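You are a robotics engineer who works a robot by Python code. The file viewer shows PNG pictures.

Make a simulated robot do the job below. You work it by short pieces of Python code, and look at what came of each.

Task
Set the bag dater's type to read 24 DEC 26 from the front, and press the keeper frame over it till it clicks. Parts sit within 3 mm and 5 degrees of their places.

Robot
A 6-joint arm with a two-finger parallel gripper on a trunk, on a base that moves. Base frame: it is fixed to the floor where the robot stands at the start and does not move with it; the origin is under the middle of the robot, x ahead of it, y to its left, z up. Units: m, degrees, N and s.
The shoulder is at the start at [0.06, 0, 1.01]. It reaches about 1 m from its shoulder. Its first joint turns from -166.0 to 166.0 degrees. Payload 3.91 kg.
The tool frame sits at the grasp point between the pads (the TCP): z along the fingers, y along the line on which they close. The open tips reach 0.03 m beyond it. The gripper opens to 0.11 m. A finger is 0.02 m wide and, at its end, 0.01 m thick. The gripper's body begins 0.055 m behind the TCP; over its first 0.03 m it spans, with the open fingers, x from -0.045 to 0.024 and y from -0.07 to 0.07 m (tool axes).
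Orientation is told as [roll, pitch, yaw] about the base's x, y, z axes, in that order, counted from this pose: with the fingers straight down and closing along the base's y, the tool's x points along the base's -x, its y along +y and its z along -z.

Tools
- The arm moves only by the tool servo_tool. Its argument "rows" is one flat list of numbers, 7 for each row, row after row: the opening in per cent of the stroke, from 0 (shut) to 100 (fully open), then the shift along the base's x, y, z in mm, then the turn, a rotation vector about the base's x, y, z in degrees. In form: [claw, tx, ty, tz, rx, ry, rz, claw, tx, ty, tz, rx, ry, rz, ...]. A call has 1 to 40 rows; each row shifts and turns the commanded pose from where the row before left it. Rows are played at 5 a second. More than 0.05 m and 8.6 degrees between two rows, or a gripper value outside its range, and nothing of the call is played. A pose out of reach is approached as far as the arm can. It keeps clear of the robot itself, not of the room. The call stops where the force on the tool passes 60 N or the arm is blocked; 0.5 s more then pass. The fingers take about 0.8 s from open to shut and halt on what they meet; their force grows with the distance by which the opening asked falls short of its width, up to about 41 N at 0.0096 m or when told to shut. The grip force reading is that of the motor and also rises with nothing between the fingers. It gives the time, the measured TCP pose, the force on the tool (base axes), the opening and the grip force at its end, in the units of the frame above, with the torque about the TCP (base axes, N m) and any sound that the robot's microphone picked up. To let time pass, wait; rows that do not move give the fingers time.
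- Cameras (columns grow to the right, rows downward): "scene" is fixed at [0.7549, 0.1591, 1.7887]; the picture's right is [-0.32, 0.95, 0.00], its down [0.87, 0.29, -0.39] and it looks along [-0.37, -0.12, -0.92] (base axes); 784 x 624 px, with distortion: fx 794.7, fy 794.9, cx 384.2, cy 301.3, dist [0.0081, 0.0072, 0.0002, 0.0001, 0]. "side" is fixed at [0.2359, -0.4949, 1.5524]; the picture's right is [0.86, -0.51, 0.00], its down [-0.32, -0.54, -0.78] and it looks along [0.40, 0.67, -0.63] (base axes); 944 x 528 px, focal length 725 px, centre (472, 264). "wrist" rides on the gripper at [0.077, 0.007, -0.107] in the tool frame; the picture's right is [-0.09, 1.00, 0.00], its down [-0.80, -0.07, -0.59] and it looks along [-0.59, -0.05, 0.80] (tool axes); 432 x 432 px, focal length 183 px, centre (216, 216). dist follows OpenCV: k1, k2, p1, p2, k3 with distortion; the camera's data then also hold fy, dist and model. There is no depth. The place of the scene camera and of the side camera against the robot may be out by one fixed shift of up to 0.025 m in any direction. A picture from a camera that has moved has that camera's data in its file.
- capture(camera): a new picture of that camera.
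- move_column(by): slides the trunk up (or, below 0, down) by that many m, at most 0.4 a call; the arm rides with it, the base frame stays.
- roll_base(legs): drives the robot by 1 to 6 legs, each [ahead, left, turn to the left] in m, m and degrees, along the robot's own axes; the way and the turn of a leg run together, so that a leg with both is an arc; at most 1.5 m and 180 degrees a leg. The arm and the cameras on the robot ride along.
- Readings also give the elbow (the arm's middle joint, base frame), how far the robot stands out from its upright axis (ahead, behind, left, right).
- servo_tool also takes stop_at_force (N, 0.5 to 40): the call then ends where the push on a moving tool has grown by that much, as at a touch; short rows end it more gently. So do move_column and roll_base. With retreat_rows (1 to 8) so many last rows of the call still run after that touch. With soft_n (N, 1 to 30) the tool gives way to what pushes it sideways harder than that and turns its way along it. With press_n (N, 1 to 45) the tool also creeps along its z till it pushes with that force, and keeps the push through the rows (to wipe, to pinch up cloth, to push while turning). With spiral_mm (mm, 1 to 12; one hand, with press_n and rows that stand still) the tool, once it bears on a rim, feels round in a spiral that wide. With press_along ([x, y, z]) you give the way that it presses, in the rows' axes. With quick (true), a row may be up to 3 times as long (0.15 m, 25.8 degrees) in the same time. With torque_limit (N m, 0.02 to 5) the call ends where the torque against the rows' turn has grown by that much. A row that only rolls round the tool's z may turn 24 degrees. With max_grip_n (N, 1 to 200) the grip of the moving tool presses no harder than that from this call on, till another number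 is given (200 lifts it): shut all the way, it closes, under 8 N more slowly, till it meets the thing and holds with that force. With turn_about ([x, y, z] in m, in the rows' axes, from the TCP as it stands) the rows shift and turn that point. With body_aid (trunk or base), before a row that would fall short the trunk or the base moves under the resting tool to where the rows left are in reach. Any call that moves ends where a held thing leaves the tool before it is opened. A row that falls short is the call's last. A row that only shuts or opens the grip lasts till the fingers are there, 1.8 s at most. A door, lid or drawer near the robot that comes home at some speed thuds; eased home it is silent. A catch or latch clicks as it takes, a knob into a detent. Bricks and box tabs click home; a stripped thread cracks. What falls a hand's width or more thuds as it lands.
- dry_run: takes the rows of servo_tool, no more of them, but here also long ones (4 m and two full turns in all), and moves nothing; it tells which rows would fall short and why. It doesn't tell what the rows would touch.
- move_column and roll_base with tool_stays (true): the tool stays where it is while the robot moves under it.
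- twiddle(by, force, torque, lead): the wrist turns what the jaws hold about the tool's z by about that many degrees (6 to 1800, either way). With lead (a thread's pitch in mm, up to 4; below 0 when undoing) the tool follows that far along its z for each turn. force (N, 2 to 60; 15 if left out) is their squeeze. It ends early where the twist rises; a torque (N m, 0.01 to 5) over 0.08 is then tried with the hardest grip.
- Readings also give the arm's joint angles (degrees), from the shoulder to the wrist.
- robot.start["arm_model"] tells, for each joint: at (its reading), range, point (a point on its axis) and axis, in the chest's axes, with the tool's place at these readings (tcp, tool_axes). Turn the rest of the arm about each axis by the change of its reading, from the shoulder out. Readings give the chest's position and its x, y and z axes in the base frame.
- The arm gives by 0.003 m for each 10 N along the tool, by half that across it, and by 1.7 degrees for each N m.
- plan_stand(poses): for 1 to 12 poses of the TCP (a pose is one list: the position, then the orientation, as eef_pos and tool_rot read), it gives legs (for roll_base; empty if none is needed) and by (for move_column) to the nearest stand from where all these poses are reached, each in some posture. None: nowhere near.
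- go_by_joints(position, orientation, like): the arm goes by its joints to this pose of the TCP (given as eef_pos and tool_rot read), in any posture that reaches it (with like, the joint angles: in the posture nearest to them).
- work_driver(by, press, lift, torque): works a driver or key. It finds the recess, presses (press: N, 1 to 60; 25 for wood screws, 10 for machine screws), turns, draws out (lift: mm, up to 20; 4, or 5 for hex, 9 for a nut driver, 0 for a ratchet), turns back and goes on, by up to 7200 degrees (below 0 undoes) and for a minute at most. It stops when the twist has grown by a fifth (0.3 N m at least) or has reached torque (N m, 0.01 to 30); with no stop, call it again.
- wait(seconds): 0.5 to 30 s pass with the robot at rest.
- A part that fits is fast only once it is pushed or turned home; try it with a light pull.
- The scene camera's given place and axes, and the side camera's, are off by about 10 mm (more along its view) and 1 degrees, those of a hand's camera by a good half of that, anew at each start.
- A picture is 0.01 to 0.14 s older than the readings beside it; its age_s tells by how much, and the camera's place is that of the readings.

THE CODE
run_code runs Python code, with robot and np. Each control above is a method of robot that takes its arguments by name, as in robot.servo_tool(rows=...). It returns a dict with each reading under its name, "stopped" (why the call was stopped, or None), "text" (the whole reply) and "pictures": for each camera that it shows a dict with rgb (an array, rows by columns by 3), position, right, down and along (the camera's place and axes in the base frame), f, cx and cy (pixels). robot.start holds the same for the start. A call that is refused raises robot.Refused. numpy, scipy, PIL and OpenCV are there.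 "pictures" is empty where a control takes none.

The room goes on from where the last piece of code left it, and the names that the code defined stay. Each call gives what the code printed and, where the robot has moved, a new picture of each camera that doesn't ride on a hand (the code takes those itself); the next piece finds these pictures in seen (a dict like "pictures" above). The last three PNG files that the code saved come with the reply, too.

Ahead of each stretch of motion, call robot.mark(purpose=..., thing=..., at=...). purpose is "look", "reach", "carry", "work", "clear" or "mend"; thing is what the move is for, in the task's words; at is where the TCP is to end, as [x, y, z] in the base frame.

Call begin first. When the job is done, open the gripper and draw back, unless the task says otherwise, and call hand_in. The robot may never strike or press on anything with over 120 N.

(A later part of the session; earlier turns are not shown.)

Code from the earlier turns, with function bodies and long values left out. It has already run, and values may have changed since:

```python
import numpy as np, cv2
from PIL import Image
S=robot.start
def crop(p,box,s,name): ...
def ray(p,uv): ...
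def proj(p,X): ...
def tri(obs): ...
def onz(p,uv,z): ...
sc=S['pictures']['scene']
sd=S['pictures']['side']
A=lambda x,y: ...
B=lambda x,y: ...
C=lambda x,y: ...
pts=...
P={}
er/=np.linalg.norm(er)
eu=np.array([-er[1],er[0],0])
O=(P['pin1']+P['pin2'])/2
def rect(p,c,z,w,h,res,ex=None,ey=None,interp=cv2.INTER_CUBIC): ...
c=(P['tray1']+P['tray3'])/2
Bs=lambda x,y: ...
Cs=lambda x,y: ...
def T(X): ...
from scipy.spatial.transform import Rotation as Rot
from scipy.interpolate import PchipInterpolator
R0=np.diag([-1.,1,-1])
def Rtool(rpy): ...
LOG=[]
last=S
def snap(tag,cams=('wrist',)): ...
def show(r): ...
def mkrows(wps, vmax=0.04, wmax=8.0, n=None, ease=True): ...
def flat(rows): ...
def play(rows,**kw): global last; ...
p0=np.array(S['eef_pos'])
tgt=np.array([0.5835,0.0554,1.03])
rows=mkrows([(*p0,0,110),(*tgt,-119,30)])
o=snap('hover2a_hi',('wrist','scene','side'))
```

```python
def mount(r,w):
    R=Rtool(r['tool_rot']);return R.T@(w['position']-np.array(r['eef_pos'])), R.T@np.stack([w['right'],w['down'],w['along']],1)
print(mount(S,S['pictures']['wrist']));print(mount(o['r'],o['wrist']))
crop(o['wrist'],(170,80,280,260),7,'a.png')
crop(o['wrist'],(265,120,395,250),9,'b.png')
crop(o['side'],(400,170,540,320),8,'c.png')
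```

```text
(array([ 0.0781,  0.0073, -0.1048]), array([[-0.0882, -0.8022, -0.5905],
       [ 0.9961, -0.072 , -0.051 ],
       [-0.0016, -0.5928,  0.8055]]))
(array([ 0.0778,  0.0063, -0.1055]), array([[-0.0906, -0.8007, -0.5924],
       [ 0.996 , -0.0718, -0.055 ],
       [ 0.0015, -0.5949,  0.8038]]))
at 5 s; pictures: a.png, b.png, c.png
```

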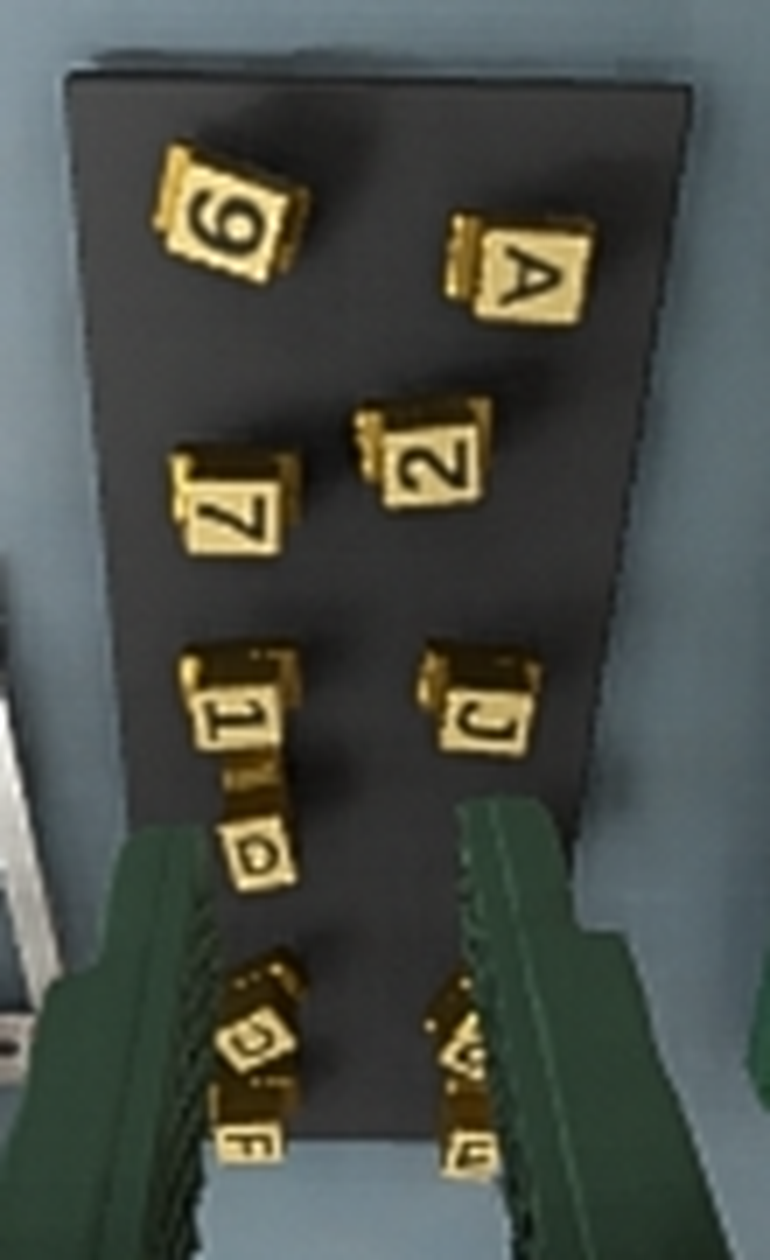

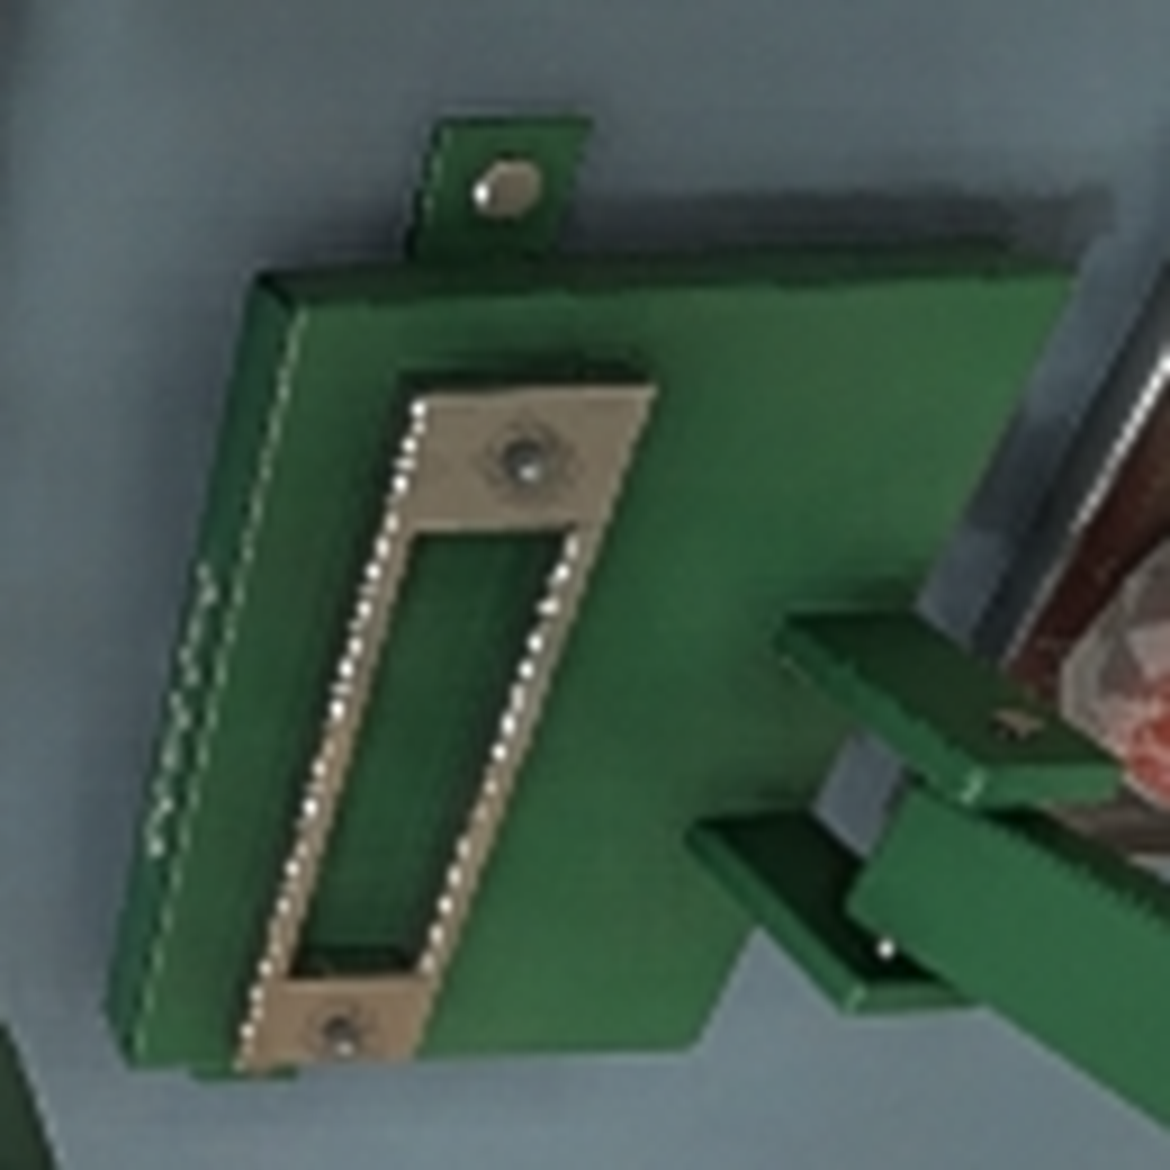

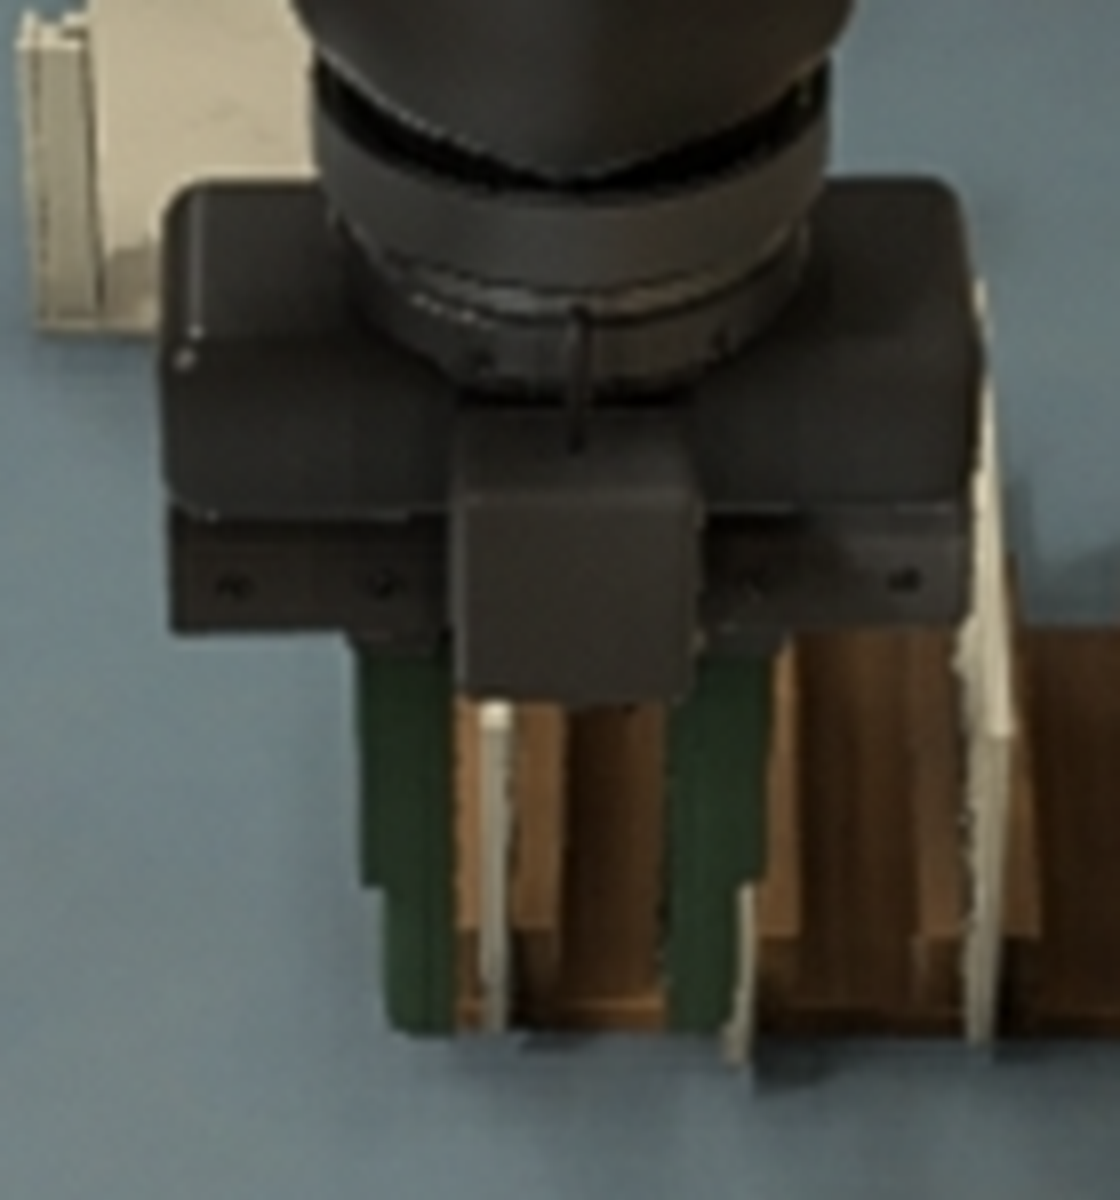

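```python
from scipy.optimize import least_squares
def G(x0,y0,s): return lambda x,y:(x0+x/s-.5,y0+y/s-.5)
a=G(170,80,7);b=G(265,120,9);c0=G(20,80,6)
w0=S['pictures']['wrist'];w1=LOG[0]['wrist']
ob1={'6':a(228,226),'A':a(534,278),'2a':a(433,464),'7':a(234,520),'1':a(235,722),'J':a(486,722),'D':a(258,855),'C':a(255,1040),'F':a(250,1142),'tray4':a(68,80),'tray3':a(692,92),
'ch4':b(415,397),'ch3':b(657,386),'in4':b(414,535),'in3':b(573,528),'in1':b(288,979),'in2':b(421,976),'ch1':b(236,1068),'ch2':b(413,1058),'base4':b(303,310),'base3':b(1080,272),'base1':b(138,1066),'base2':b(695,1047)}
ob0={k:c0(*v) for k,v in {'F':(94,372),'C':(206,420),'D':(363,494),'1':(459,530),'7':(567,576),'6':(686,629),'E':(86,498),'2b':(196,543),'4':(314,604),'J':(438,630),'2a':(573,657),'A':(641,712),'kh1':(183,182),'kh2':(542,343),'tray1':(76,230),'tray4':(773,567),'tray3':(703,746)}.items()}
for k in ob1:
    if k in ob0: print(k,tri([(w0,ob0[k]),(w1,ob1[k])]),P[k])
# nominal mount
Mp=np.array([0.0775,0.007,-0.106]); MR=Rot.from_matrix((mount(S,w0)[1]+mount(o['r'],w1)[1])/2).as_matrix()
def camtool(Mp,MR): return {'position':Mp,'right':MR[:,0],'down':MR[:,1],'along':MR[:,2],'f':182.8,'cx':216.,'cy':216.}
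def overlay(p,segs,box,s,name,cam=None):
    im=np.array(crop(p,box,s,name))
    for sg in segs:
        uv=(proj(cam or p,np.array(sg))+.5-np.array(box[:2]))*s
        cv2.polylines(im,[np.round(uv*16).astype(np.int32)],False,(255,0,255),1,cv2.LINE_AA,4)
    Image.fromarray(im).save(name)
def fingers(w):
    L=[]
    for s in(-1,1):
        y=s*w/2;y2=s*(w/2+.01)
        L+=[[(.01,y,-.04),(.01,y,.03),(-.01,y,.03),(-.01,y,-.04)],[(.01,y,.03),(.01,y2,.03),(.01,y2,.005)]]
    return L
overlay(w1,fingers(.0302),(150,180,290,290),8,'a.png',camtool(Mp,MR))
overlay(w0,fingers(.11),(80,170,380,290),4.5,'b.png',camtool(Mp,MR))
```

```text
6 (array([0.6002, 0.1088, 0.893 ]), [np.float64(8.2), np.float64(8.2)]) [0.5753 0.1089 0.8845]
A (array([0.6386, 0.0735, 0.8926]), [np.float64(8.5), np.float64(8.5)]) [0.6138 0.0732 0.885 ]
2a (array([0.6079, 0.0583, 0.8983]), [np.float64(7.6), np.float64(7.6)]) [0.5835 0.0554 0.8853]
7 (array([0.5722, 0.0705, 0.8976]), [np.float64(7.7), np.float64(7.7)]) [0.5469 0.0684 0.8852]
1 (array([0.5489, 0.0392, 0.9028]), [np.float64(7.2), np.float64(7.2)]) [0.5224 0.0345 0.8862]
J (array([0.5899, 0.0112, 0.904 ]), [np.float64(6.5), np.float64(6.5)]) [0.5661 0.004  0.8861]
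D (array([0.5329, 0.0097, 0.9019]), [np.float64(5.7), np.float64(5.7)]) [0.5067 0.0042 0.8865]
C (array([ 0.5013, -0.0321,  0.9029]), [np.float64(4.7), np.float64(4.7)]) [ 0.4733 -0.0399  0.8876]
F (array([ 0.4814, -0.0579,  0.9059]), [np.float64(3.5), np.float64(3.5)]) [ 0.4507 -0.069   0.8879]
tray4 (array([0.5871, 0.1414, 0.8627]), [np.float64(8.8), np.float64(8.8)]) [0.5616 0.141  0.8576]
tray3 (array([0.6785, 0.076 , 0.8571]), [np.float64(8.4), np.float64(8.4)]) [0.6521 0.0776 0.8572]
at 5 s; pictures: a.png, b.png
```

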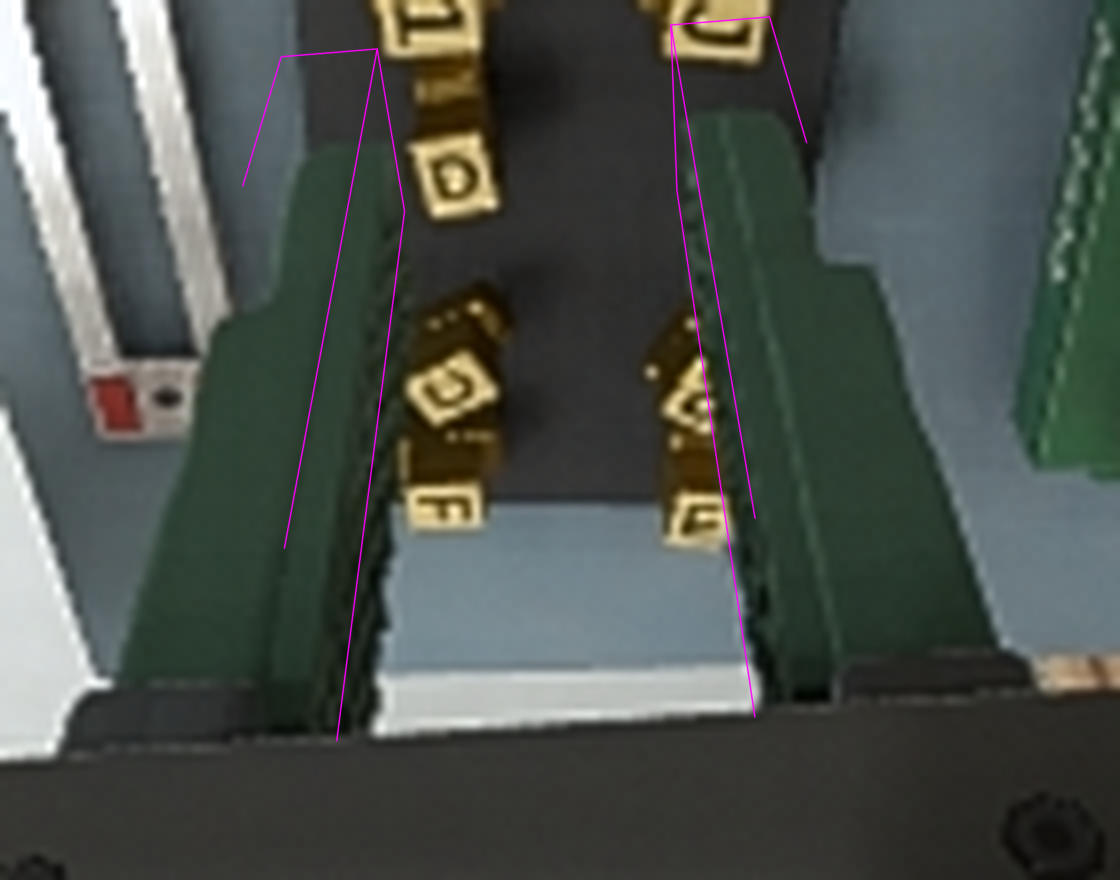

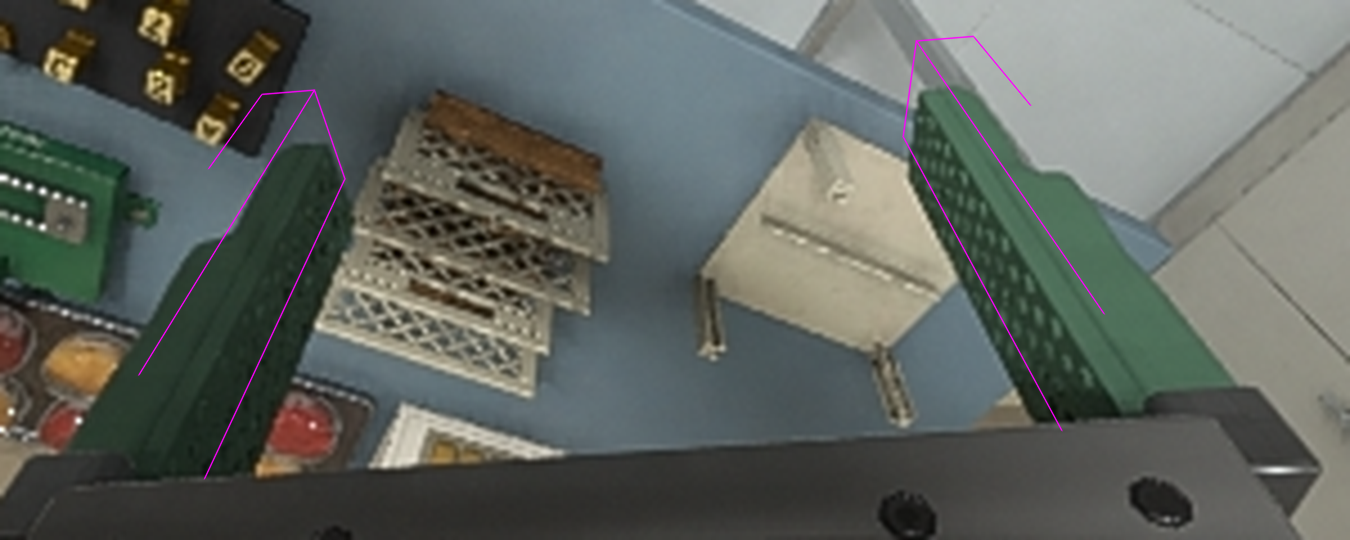

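```python
def campose(p): return np.array(p['position'],float), Rot.from_matrix(np.stack([p['right'],p['down'],p['along']],1)).as_matrix()
def mkcam(p,pos,R):
    q=dict(p);q['position']=pos;q['right'],q['down'],q['along']=R[:,0],R[:,1],R[:,2];return q
def hand(w):  # hand pose from the camera's data
    pos,R=campose(w);Rh=R@MR.T;return pos-Rh@Mp,Rh
rv=lambda v:Rot.from_rotvec(v).as_matrix()
cS=G(400,170,8);bS=G(220,0,7);aS=G(590,220,5)
fa=G(150,180,8);fb=G(80,170,4.5)
names=list(pts.keys());names.remove('lever')
slugs=['6','A','2a','7','1','J','D','4','C','2b','F','E']
def unpack(x):
    d={};d['sc']=mkcam(sc,campose(sc)[0]+x[0:3],rv(x[3:6])@campose(sc)[1]);d['sd']=mkcam(sd,campose(sd)[0]+x[6:9],rv(x[9:12])@campose(sd)[1])
    d['Mp']=Mp+x[12:15];d['MR']=rv(x[15:18])@MR;d['tipz']=x[18];d['tipx']=x[19];d['scr']=x[20:24]
    d['P']={k:x[24+3*i:27+3*i] for i,k in enumerate(names)};return d
def wcam(w,d):
    p,R=hand(w);return mkcam(w,p+R@d['Mp'],R@d['MR'])
W25=G(0,0,2.5)
def res(x):
    d=unpack(x);r=[];Q=d['P']
    for k in names:
        r+=list((proj(d['sc'],Q[k])[0]-pts[k][0])/.4)+list((proj(d['sd'],Q[k])[0]-pts[k][1])/.4)
    for w,ob in((w0,ob0),(w1,ob1)):
        c=wcam(w,d)
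        for k in ob: r+=list((proj(c,Q[k])[0]-ob[k])/.4)
    for grp in(slugs,['tray1','tray2','tray3','tray4'],['ch1','ch2','ch3','ch4','in1','in2','in3','in4'],['base1','base2','base3','base4'],['k1','k2','k3','k4']):
        z=np.array([Q[k][2] for k in grp]);r+=list((z-z.mean())/.0002)
    ct=camtool(d['Mp'],d['MR']);tz,tx=d['tipz'],d['tipx']
    for X,uv in[((tx,-.0151,tz),fa(392,142)),((tx,.0151,tz),fa(685,113)),((tx,-.055,tz),fb(330,143)),((tx,.055,tz),fb(920,92))]:
        r+=list((proj(ct,X)[0]-uv)/.6)
    sx,sz,y1,y2=d['scr']
    for X,uv in[((sx,-y2,sz),W25(256,738)),((sx,-y1,sz),W25(381,730)),((sx,y1,sz),W25(704,712)),((sx,y2,sz),W25(845,703))]:
        r+=list((proj(ct,X)[0]-uv)/.4)
    p,R=hand(w1)
    for X,uv in[((-sx,-y2,sz),cS(233,586)),((-sx,-y1,sz),cS(383,584)),((-sx,y1,sz),cS(755,580)),((-sx,y2,sz),cS(905,578)),((-tx,-.0151,tz),cS(455,1035)),((-tx,.0151,tz),cS(668,1032))]:
        r+=list((proj(d['sd'],p+R@X)[0]-uv)/.7)
    p,R=hand(w0)
    for X,uv in[((tx,.055,tz),bS(345,467)),((-tx,.055,tz),bS(445,447))]:
        r+=list((proj(d['sd'],p+R@X)[0]-uv)/.8)
    r+=list(x[0:3]/.02)+list(x[6:9]/.02)+list((x[0:3]-x[6:9])/.014)+list(x[3:6]/.015)+list(x[9:12]/.015)+list(x[12:15]/.006)+list(x[15:18]/.009)
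    r+=[(tz-.028)/.003,(tx-.009)/.001,(sx-.024)/.002]
    return np.array(r)
x0=np.r_[np.zeros(18),.03,.01,.024,-.065,.025,.045,np.concatenate([P[k] for k in names])]
sol=least_squares(res,x0,loss='soft_l1',x_scale=.001);x=sol.x;d=unpack(x)
print(np.sqrt(np.mean(sol.fun**2)),x[:12],d['Mp'],np.degrees(x[15:18]),x[18:24])
sig=np.sqrt(np.diag(np.linalg.inv(sol.jac.T@sol.jac)));print(sig[:30]*1000)
for k in names:print(k,d['P'][k])
print(sol.fun[-60:].round(1))
```

```text
0.6158749185768804 [ 0.0029 -0.0007  0.0214  0.0053 -0.0208 -0.0096  0.0118 -0.0123  0.0217 -0.0046 -0.0006 -0.0082] [ 0.087   0.0065 -0.105 ] [-0.0603 -0.117   0.4617] [ 0.0285  0.0097  0.0228 -0.0647  0.0252  0.0458]
[4.7487 5.1487 4.2658 5.5276 5.2355 2.4633 2.368  1.7267 3.9226 2.6243 2.0601 2.4001 0.5874 0.2196 2.7657 0.8669 2.1549 2.2686 2.7177 0.5099 0.8531 2.8066
 0.302  0.5218 0.4028 0.4197 2.889  0.4855 0.4852 2.8887]
6 [0.598  0.1105 0.8861]
A [0.637  0.0737 0.8861]
2a [0.606  0.0562 0.8861]
7 [0.5687 0.0698 0.8861]
1 [0.5434 0.0356 0.8862]
J [0.5875 0.0039 0.8861]
D [0.5271 0.005  0.8862]
4 [ 0.5708 -0.0428  0.8862]
C [ 0.4928 -0.0395  0.8862]
2b [ 0.539  -0.0747  0.8862]
F [ 0.4696 -0.0688  0.8861]
E [ 0.5178 -0.1082  0.8862]
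kh1 [ 0.418  -0.0201  0.8594]
kh2 [0.4839 0.085  0.8589]
pin1 [ 0.6297 -0.1537  0.8894]
pin2 [ 0.696  -0.0486  0.8888]
ch1 [ 0.6094 -0.1529  0.8824]
ch2 [ 0.6405 -0.1722  0.8824]
ch3 [ 0.7174 -0.0492  0.8824]
ch4 [ 0.6865 -0.0302  0.8824]
in1 [ 0.6263 -0.1355  0.8824]
in2 [ 0.6489 -0.1494  0.8825]
in3 [ 0.7006 -0.067   0.8824]
in4 [ 0.6787 -0.0533  0.8824]
tray1 [ 0.4296 -0.074   0.8562]
tray2 [ 0.5223 -0.139   0.8563]
tray3 [0.6763 0.0778 0.8563]
tray4 [0.5845 0.1438 0.8563]
base1 [ 0.5885 -0.1524  0.8707]
base2 [ 0.692  -0.2172  0.8707]
base3 [ 0.7805 -0.0761  0.8707]
base4 [ 0.6776 -0.0116  0.8707]
k1 [ 0.395  -0.0203  0.8581]
k2 [ 0.4286 -0.0409  0.8581]
k3 [0.507  0.0857 0.8582]
k4 [0.4738 0.1064 0.8582]
[-0.2 -0.1  0.1  0.1  1.2 -0.2 -0.1  0.7  0.5 -0.3 -0.6 -0.1 -0.3 -0.7  0.1  0.2  0.2 -0.2 -0.2  0.8  0.   0.1  0.4  0.1 -0.1  0.   0.2  0.1  1.1 -0.2 -0.5
 -0.2 -0.6 -0.  -0.4 -0.4  0.1 -0.   1.1  0.6 -0.6  1.1 -0.6  0.8 -0.   0.4 -1.4 -0.6 -0.3 -0.  -0.5  1.6 -0.1  0.2 -0.1 -0.2  0.9  0.2  0.7 -0.6]
at 5 s; pictures: none, as the robot has not moved
```

```python
from scipy.ndimage import map_coordinates, gaussian_filter1d
from scipy.sparse import lil_matrix
Q=d['P']
def ang(v): return np.arctan2(v[1],v[0])
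e_r=Q['pin1']-Q['pin2'];th_r=ang(e_r)
# object pose: x,y,theta ; theta = direction of the object's local x (reading direction)
PAR={}
for k,t in {'6':163,'A':-3,'2a':183,'7':-2,'1':1,'J':-7,'D':96,'4':-73,'C':210,'2b':-123,'F':-1,'E':83}.items():
    PAR['s_'+k]=np.array([*Q[k][:2],th_r+np.radians(t)])
PAR['slug']=np.array([.0068,.009,.8861])
PAR['ch']=np.array([*np.mean([Q[k] for k in('in1','in2','in3','in4')],0)[:2],th_r]);PAR['chd']=np.array([.0725,.018,.049,.013,.8824])
PAR['base']=np.array([.084,-.036,.086,.8707])
PAR['tray']=np.array([*np.mean([Q['tray%d'%i] for i in(1,2,3,4)],0)[:2],ang(Q['tray1']-Q['tray4'])]);PAR['trayd']=np.array([.1335,.0565,.8563])
PAR['kp']=np.array([*np.mean([Q['k%d'%i] for i in(1,2,3,4)],0)[:2],ang(Q['k1']-Q['k4'])]);PAR['kpd']=np.array([.0745,.0197,.049,.010,.8582])
PAR['c_sc']=x[0:6].copy();PAR['c_sd']=x[6:12].copy();PAR['mount']=x[12:18].copy();PAR['fing']=x[18:20].copy();PAR['scr']=x[20:24].copy()
PAR['bias']=np.zeros(3)
def place(pose,L):
    c,s=np.cos(pose[2]),np.sin(pose[2]);L=np.array(L,float)
    return np.stack([pose[0]+c*L[:,0]-s*L[:,1],pose[1]+s*L[:,0]+c*L[:,1],L[:,2]],1)
def rectL(a,b,z,b2=None):
    b0=-b if b2 is None else b2
    return [(-a,b0,z),(a,b0,z),(a,b,z),(-a,b,z)]
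def quads(p):
    q={}
    for k in p:
        if k.startswith('s_'): q[k]=place(p[k],rectL(*p['slug']))
        if k.startswith('t_'): q[k]=place(p[k],rectL(*p['slug'][:2],p['zset'][0]))
    a,b,c,e,z=p['chd'];q['cho']=place(p['ch'],rectL(a,b,z));q['chi']=place(p['ch'],rectL(c,e,z))
    a,b0,b1,z=p['base'];q['base']=place(p['ch'],rectL(a,b1,z,b0))
    q['tray']=place(p['tray'],rectL(*p['trayd']))
    a,b,c,e,z=p['kpd'];q['kpo']=place(p['kp'],rectL(a,b,z));q['kpi']=place(p['kp'],rectL(c,e,z))
    return q
VIEWS={'sc':dict(p=sc,kind='sc'),'sd':dict(p=sd,kind='sd'),'w0':dict(p=w0,kind='w',width=.11),'w1':dict(p=w1,kind='w',width=.0302)}
PAR['v_w0']=np.zeros(6);PAR['v_w1']=np.zeros(6)
def handp(vn,p=None):
    p=p or PAR;pos,R=hand(VIEWS[vn]['p']);e=p['v_'+vn];return pos+e[:3],rv(e[3:])@R
def vcam(vn,p=None):
    p=p or PAR;V=VIEWS[vn]
    if V['kind']=='w':
        pos,R=handp(vn,p);m=p['mount'];return mkcam(V['p'],pos+R@(Mp+m[:3]),R@rv(m[3:])@MR)
    e=p['c_'+V['kind']];pos,R=campose(V['p']);return mkcam(V['p'],pos+e[:3],rv(e[3:])@R)
def toolcam(p=None):
    m=(p or PAR)['mount'];return camtool(Mp+m[:3],rv(m[3:])@MR)
def gmask(width):
    m=np.zeros((432,432),np.uint8);ct=toolcam()
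    for s in(-1,1):
        B=[(xx,s*(width/2+yy),zz) for xx in(-.0115,.0115) for yy,zz in((-.001,.030),(.0115,.030),(.0165,.004),(.018,-.06),(-.001,-.06))]
        cv2.fillConvexPoly(m,cv2.convexHull(np.round(proj(ct,np.array(B))).astype(np.int32)),1)
    cv2.fillConvexPoly(m,np.array([(88,274),(352,258),(431,380),(431,431),(0,431),(0,400)],np.int32),1)
    return cv2.dilate(m,np.ones((3,3),np.uint8))
def lin(rgb): return (rgb.astype(float)/255)**2.2
def findedges(vn,objs,rad=2.0):
    V=VIEWS[vn];cam=vcam(vn);q=quads(PAR);rgb=V['p']['rgb'].astype(float)
    mask=gmask(V['width']) if V['kind']=='w' else np.zeros(rgb.shape[:2],np.uint8)
    if 'mask' in V: mask=mask|V['mask']
    out=[]
    for k in objs:
        # sign: +1 if inside brighter
        sgn={'chi':-1,'kpi':-1,'tray':-1}.get(k,1)
        img=rgb[...,0] if k[:2] in('s_','t_','ch') else rgb.mean(2)
        if k[:2] in('s_','t_'): img=rgb.mean(2)
        uv=proj(cam,q[k]);cen=uv.mean(0)
        for i in range(4):
            if (k,i) in V.get('skip',()): continue
            A_,B_=uv[i],uv[(i+1)%4];Ln=np.linalg.norm(B_-A_);t=(B_-A_)/Ln;n=np.array([t[1],-t[0]])
            if n@(A_-cen)<0:n=-n
            if Ln<5: continue
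            N=int(np.clip((Ln-3)/1.5,2,14))
            for s in np.linspace(1.8,Ln-1.8,N):
                c=A_+t*s
                if not(4<c[0]<rgb.shape[1]-5 and 4<c[1]<rgb.shape[0]-5) or mask[int(round(c[1])),int(round(c[0]))]: continue
                ss=np.arange(-rad-1,rad+1.01,.1)
                pr=np.mean([map_coordinates(img,[c[1]+ss*n[1]+o_*t[1],c[0]+ss*n[0]+o_*t[0]],order=1) for o_ in(-.5,0,.5)],0)
                g=-sgn*gaussian_filter1d(pr,5,order=1,mode='nearest')*10
                j=10+np.argmax(g[10:-10])
                if j in(10,len(g)-11) or g[j]<(22 if k[:2] in('s_','t_') else 9): continue
                dj=.5*(g[j-1]-g[j+1])/(g[j-1]-2*g[j]+g[j+1])
                out.append((k,i,*(c+n*(ss[j]+.1*dj)),sgn*np.sign(n@np.array([t[1],-t[0]]))))
    V['e']=out;V['ek']=[(e[0],e[1]) for e in out];V['ea']=np.array([e[2:] for e in out]).reshape(-1,3)
    return len(out)
def edgeres(vn,p,q):
    V=VIEWS[vn]
    if not V.get('e'): return np.zeros(0)
    cam=vcam(vn,p);ks=sorted({k for k,i in V['ek']});uv=proj(cam,np.concatenate([q[k] for k in ks]))
    if V.get('_n')!=id(V['e']):
        V['_i']=np.array([(ks.index(k)*4+i,ks.index(k)*4+(i+1)%4) for k,i in V['ek']]);V['_n']=id(V['e'])
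        V['_w']=np.array([1/.15 if k[:2] in('s_','t_') else 1/.3 for k,i in V['ek']])
    A_=uv[V['_i'][:,0]];B_=uv[V['_i'][:,1]];t=B_-A_;t/=np.linalg.norm(t,axis=1)[:,None];n=np.stack([t[:,1],-t[:,0]],1)
    dist=((V['ea'][:,:2]-A_)*n).sum(1)*V['ea'][:,2]-p['bias'][{'sc':0,'sd':1,'w':2}[V['kind']]]
    return dist*V['_w']
EXTRA=[]
def fingres(p):
    r=[];ct=toolcam(p);tz,tx=p['fing'];sx,sz,y1,y2=p['scr']
    r+=list(((proj(ct,[(tx,-.0151,tz),(tx,.0151,tz),(tx,-.055,tz),(tx,.055,tz)])-[fa(392,142),fa(685,113),fb(330,143),fb(920,92)])/.5).ravel())
    r+=list(((proj(ct,[(sx,-y2,sz),(sx,-y1,sz),(sx,y1,sz),(sx,y2,sz)])-[W25(256,738),W25(381,730),W25(704,712),W25(845,703)])/.3).ravel())
    c=vcam('sd',p);pos,R=handp('w1',p)
    r+=list(((proj(c,pos+np.array([(-sx,-y2,sz),(-sx,-y1,sz),(-sx,y1,sz),(-sx,y2,sz),(-tx,-.0151,tz),(-tx,.0151,tz)])@R.T)-[cS(233,586),cS(383,584),cS(755,580),cS(905,578),cS(455,1035),cS(668,1032)])/.5).ravel())
    pos,R=handp('w0',p)
    r+=list(((proj(c,pos+np.array([(tx,.055,tz),(-tx,.055,tz)])@R.T)-[bS(345,467),bS(445,447)])/.7).ravel())
    r+=[(tz-.029)/.001,(tx-.0097)/.0007,(sx-.024)/.002]
    return r
def solve(views=None,free=None,verbose=True):
    views=views or list(VIEWS);keys=free or list(PAR);idx=np.cumsum([0]+[len(PAR[k]) for k in keys]);x0=np.concatenate([PAR[k] for k in keys])
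    def up(x):
        p=dict(PAR)
        for i,k in enumerate(keys):p[k]=x[idx[i]:idx[i+1]]
        return p
    def f(x):
        p=up(x);q=quads(p);r=[edgeres(v,p,q) for v in views]
        r=[np.sign(e)*np.sqrt(2*np.log1p(e*e/2)) for e in r]
        pr=[]
        if free is None:
            pr+=fingres(p)
            for fn in EXTRA: pr+=list(fn(p))
            a,b=p['c_sc'],p['c_sd'];pr+=list(a[:3]/.02)+list(b[:3]/.02)+list((a-b)[:3]/.014)+list(a[3:]/.015)+list(b[3:]/.015)+list(p['mount'][:3]/.007)+list(p['mount'][3:]/.009)+list(p['bias']/.3)
        for k in keys:
            if k.startswith('v_'): pr+=list(p[k][:3]/SIGV[0])+list(p[k][3:]/SIGV[1])
        return np.concatenate(r+[pr,(x-x0)/.05])
    s=least_squares(f,x0,x_scale=.001,max_nfev=25,method='trf')
    PAR.update({k:v.copy() for k,v in up(s.x).items()})
    sg=np.sqrt(np.diag(np.linalg.inv(s.jac.T@s.jac)));SIG.update({k:sg[idx[i]:idx[i+1]] for i,k in enumerate(keys)})
    if verbose:
        q=quads(PAR);print({v:(len(e),round(float(np.median(np.abs(e))),2)) for v in views for e in[edgeres(v,PAR,q)] if len(e)})
SIG={};SIGV=[.0004,.001]
allo=['s_'+k for k in slugs]+['cho','chi','tray','kpo','kpi']
VIEWS['sc']['objs']=allo;VIEWS['sd']['objs']=allo;VIEWS['w1']['objs']=[k for k in allo if k not in('s_4','s_2b')];VIEWS['w0']['objs']=['s_'+k for k in slugs]+['tray']
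import time;t0=time.time()
for rad in(2,1.3,1.0):
    for v in VIEWS: findedges(v,VIEWS[v]['objs'],rad)
    solve()
print(time.time()-t0)
for k in PAR: print(k,PAR[k],(SIG[k]*1000).round(2))
def showfit(vn,box,s,name,objs=None,extra=()):
    q=quads(PAR);V=VIEWS[vn];overlay(V['p'],[np.r_[q[k],q[k][:1]] for k in(objs or V['objs'])]+list(extra),box,s,name,vcam(vn))
showfit('w1',(130,80,350,250),6,'a.png');showfit('sc',(140,270,430,530),4.5,'b.png');showfit('sd',(350,315,640,520),5,'c.png')
```

```text
{'sc': (546, 0.24), 'sd': (488, 0.47), 'w0': (156, 0.97), 'w1': (359, 0.46)}
{'sc': (536, 0.23), 'sd': (479, 0.46), 'w0': (147, 0.87), 'w1': (356, 0.42)}
{'sc': (534, 0.23), 'sd': (473, 0.46), 'w0': (136, 0.82), 'w1': (353, 0.43)}
21.16631770133972
s_6 [0.5985 0.1112 0.6537] [0.37 0.38 6.7 ]
s_A [ 0.6376  0.074  -2.2375] [0.42 0.42 6.62]
s_2a [0.6061 0.0566 1.0642] [0.4  0.42 7.38]
s_7 [ 0.569   0.0705 -2.2007] [0.38 0.39 7.44]
s_1 [ 0.5439  0.0358 -2.1106] [0.4  0.42 7.88]
s_J [ 0.5878  0.0044 -2.2717] [0.44 0.47 7.68]
s_D [ 0.5272  0.0053 -0.4062] [0.43 0.46 7.72]
s_4 [ 0.5711 -0.0429 -3.4203] [0.48 0.53 8.16]
s_C [ 0.4928 -0.0397  1.5112] [0.49 0.52 7.89]
s_2b [ 0.5391 -0.0747 -4.2374] [0.52 0.57 8.31]
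s_F [ 0.4692 -0.0688 -2.0926] [0.53 0.57 7.81]
s_E [ 0.5178 -0.108  -0.7392] [0.56 0.62 7.37]
slug [0.0066 0.0086 0.8846] [0.03 0.04 1.22]
ch [ 0.6637 -0.1009 -2.1311] [0.6  0.65 1.86]
chd [0.0728 0.0182 0.0495 0.0134 0.8815] [0.15 0.06 0.11 0.06 1.22]
base [ 0.084  -0.036   0.086   0.8707] [50. 50. 50. 50.]
tray [ 0.5536  0.0027 -2.1917] [0.44 0.47 1.79]
trayd [0.1351 0.0578 0.8559] [0.27 0.14 1.26]
kp [ 0.4511  0.0328 -2.1301] [0.45 0.45 1.93]
kpd [0.0747 0.0195 0.05   0.0102 0.8575] [0.16 0.07 0.13 0.06 1.25]
c_sc [ 0.0105  0.0014  0.0174  0.003  -0.0128 -0.0102] [1.23 1.59 1.89 1.69 1.33 1.7 ]
c_sd [ 0.0083 -0.0124  0.0187 -0.0033 -0.0049 -0.0099] [1.4  1.44 1.54 0.73 0.78 1.7 ]
mount [ 0.0099 -0.0007  0.0015 -0.0032 -0.0022  0.0064] [0.26 0.16 1.08 0.79 1.02 1.61]
fing [0.0291 0.01  ] [0.99 0.33]
scr [ 0.0231 -0.0642  0.0251  0.0458] [0.52 1.12 0.21 0.36]
bias [0.1504 0.2975 0.2436] [25.89 23.4  20.1 ]
v_w0 [ 0.0002 -0.0003  0.0001 -0.0008 -0.0006 -0.0004] [0.37 0.38 0.36 0.82 0.9  0.8 ]
v_w1 [-0.0002  0.0003 -0.0001  0.0003 -0.0011  0.0006] [0.37 0.38 0.36 0.84 0.83 0.82]
at 5 s; pictures: a.png, b.png, c.png
```

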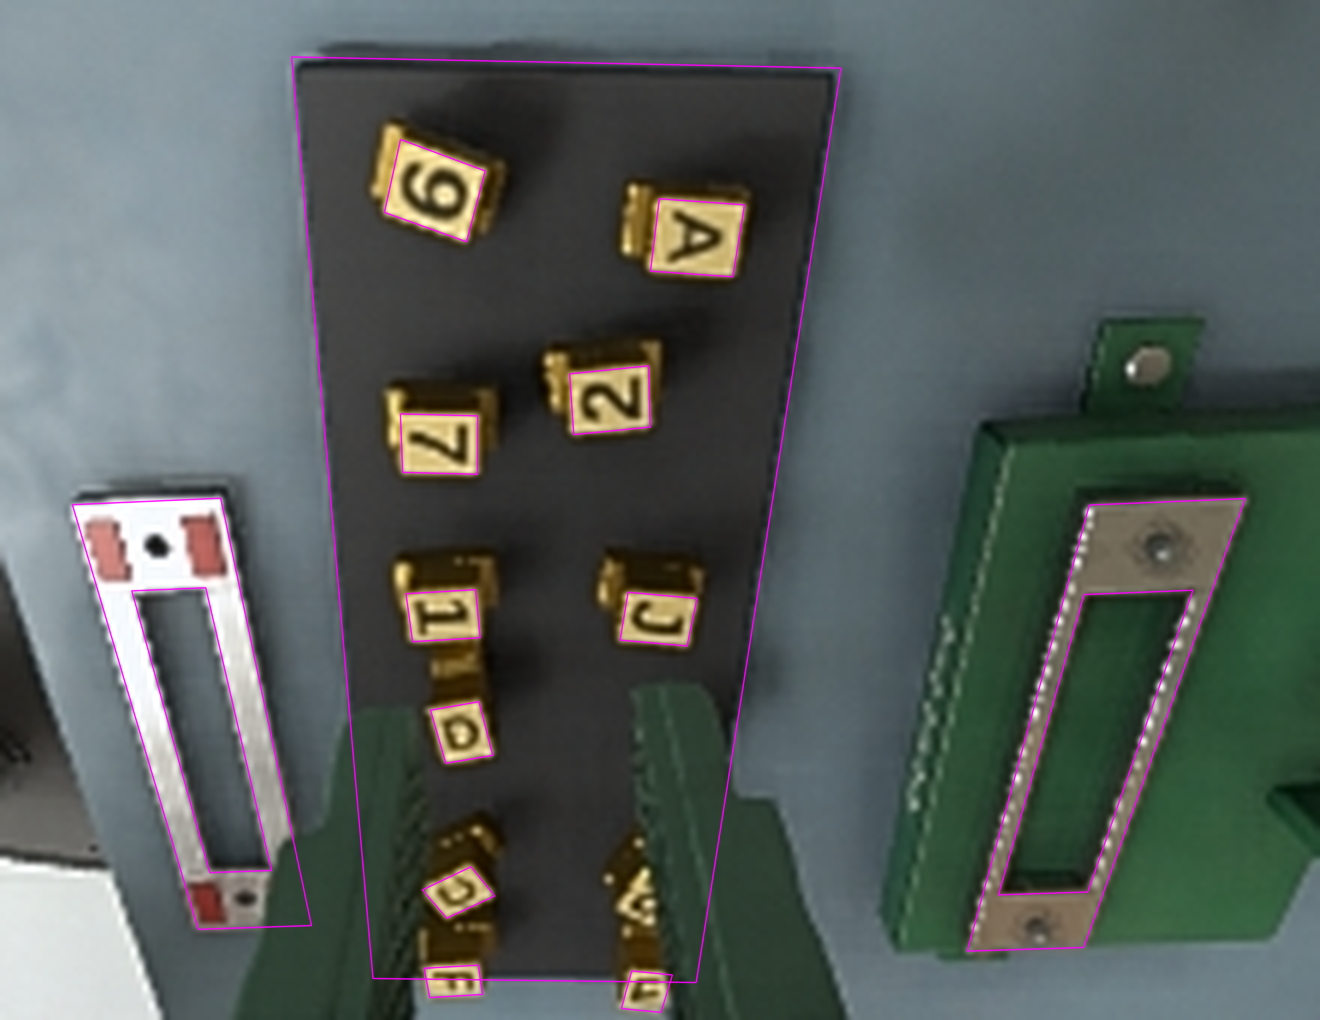

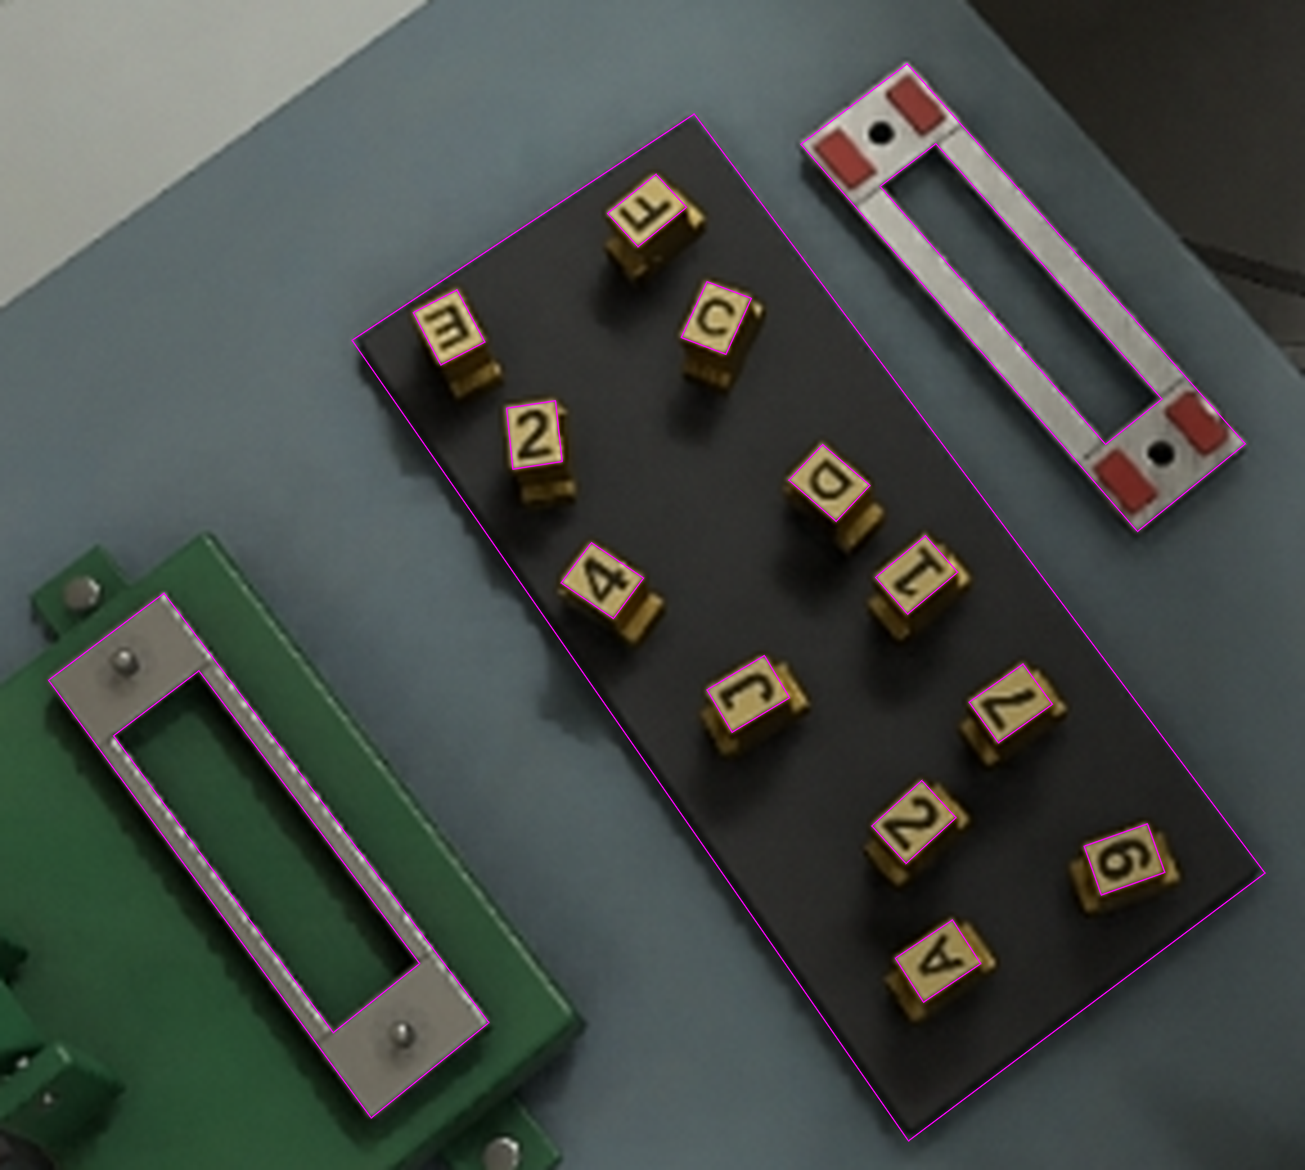

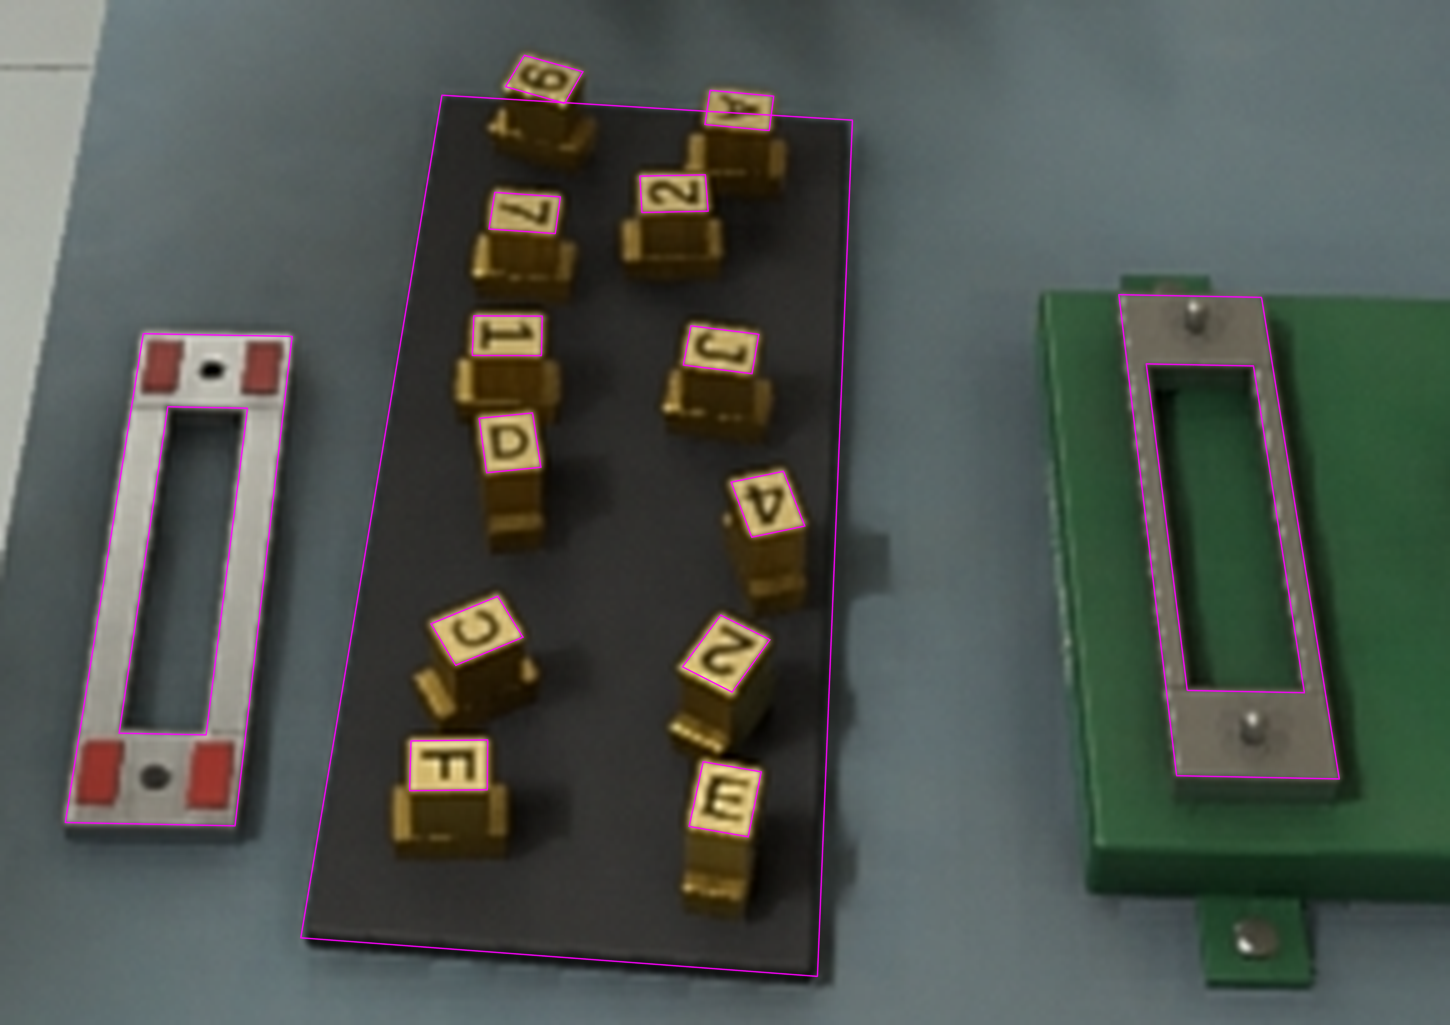

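```python
for v in VIEWS: VIEWS[v]['objs']=[k for k in VIEWS[v]['objs'] if k!='tray']
def yawof(R): 
    return Rot.from_matrix(R@R0.T).as_euler('xyz',degrees=True)
def addview(name,o,objs,width=None):
    VIEWS[name]=dict(p=o['wrist'],kind='w',width=width or o['r']['width'],objs=objs);PAR['v_'+name]=np.zeros(6)
OFF=.0046
def grasp_pose(k):
    x_,y_,t=PAR['s_'+k];return np.array([x_+OFF*np.cos(t),y_+OFF*np.sin(t)]),np.degrees(t)-180
def wrapto(a,c): return (a-c+180)%360-180+c
pos,R=hand(w1);print(pos,yawof(R))
g,psi=grasp_pose('2a');psi=wrapto(psi,-119);print(g,psi)
tgt=np.array([*g,0.934])
robot.mark(purpose='reach',thing='type 2',at=[*map(float,g),0.901])
play(mkrows([(*pos,yawof(R)[2],30),(*tgt,psi,27)],vmax=.03))
o=snap('hover2a',('wrist','side'))
pos,R=hand(o['wrist']);print(pos,pos-tgt,yawof(R))
addview('w2',o,['s_6','s_A','s_2a','s_7','s_1','s_J','cho','chi','kpo','kpi'])
showfit('w2',(60,40,380,280),4,'a.png')
crop(o['side'],(410,230,560,400),7,'b.png')
```

```text
[0.5816 0.0529 1.0317] [  -0.2963   -0.1688 -119.1648]
[0.6083 0.0606] -119.02764273351465
{'time': 6.7, 'eef_pos': [0.6083, 0.0624, 0.9337], 'tool_rot': [-0.2, -0.1, -119.1], 'contact_force': [-0.3, 0.1, 0.8], 'wrist_torque': [0.01, 0.0, -0.03], 'width': 0.0268, 'grasp_force': 0.1, 'stopped': None}
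[0.6086 0.0611 0.9337] [ 0.0003  0.0005 -0.0003] [  -0.2266   -0.1608 -119.0484]
at 7 s; pictures: scene, side, a.png, b.png
```

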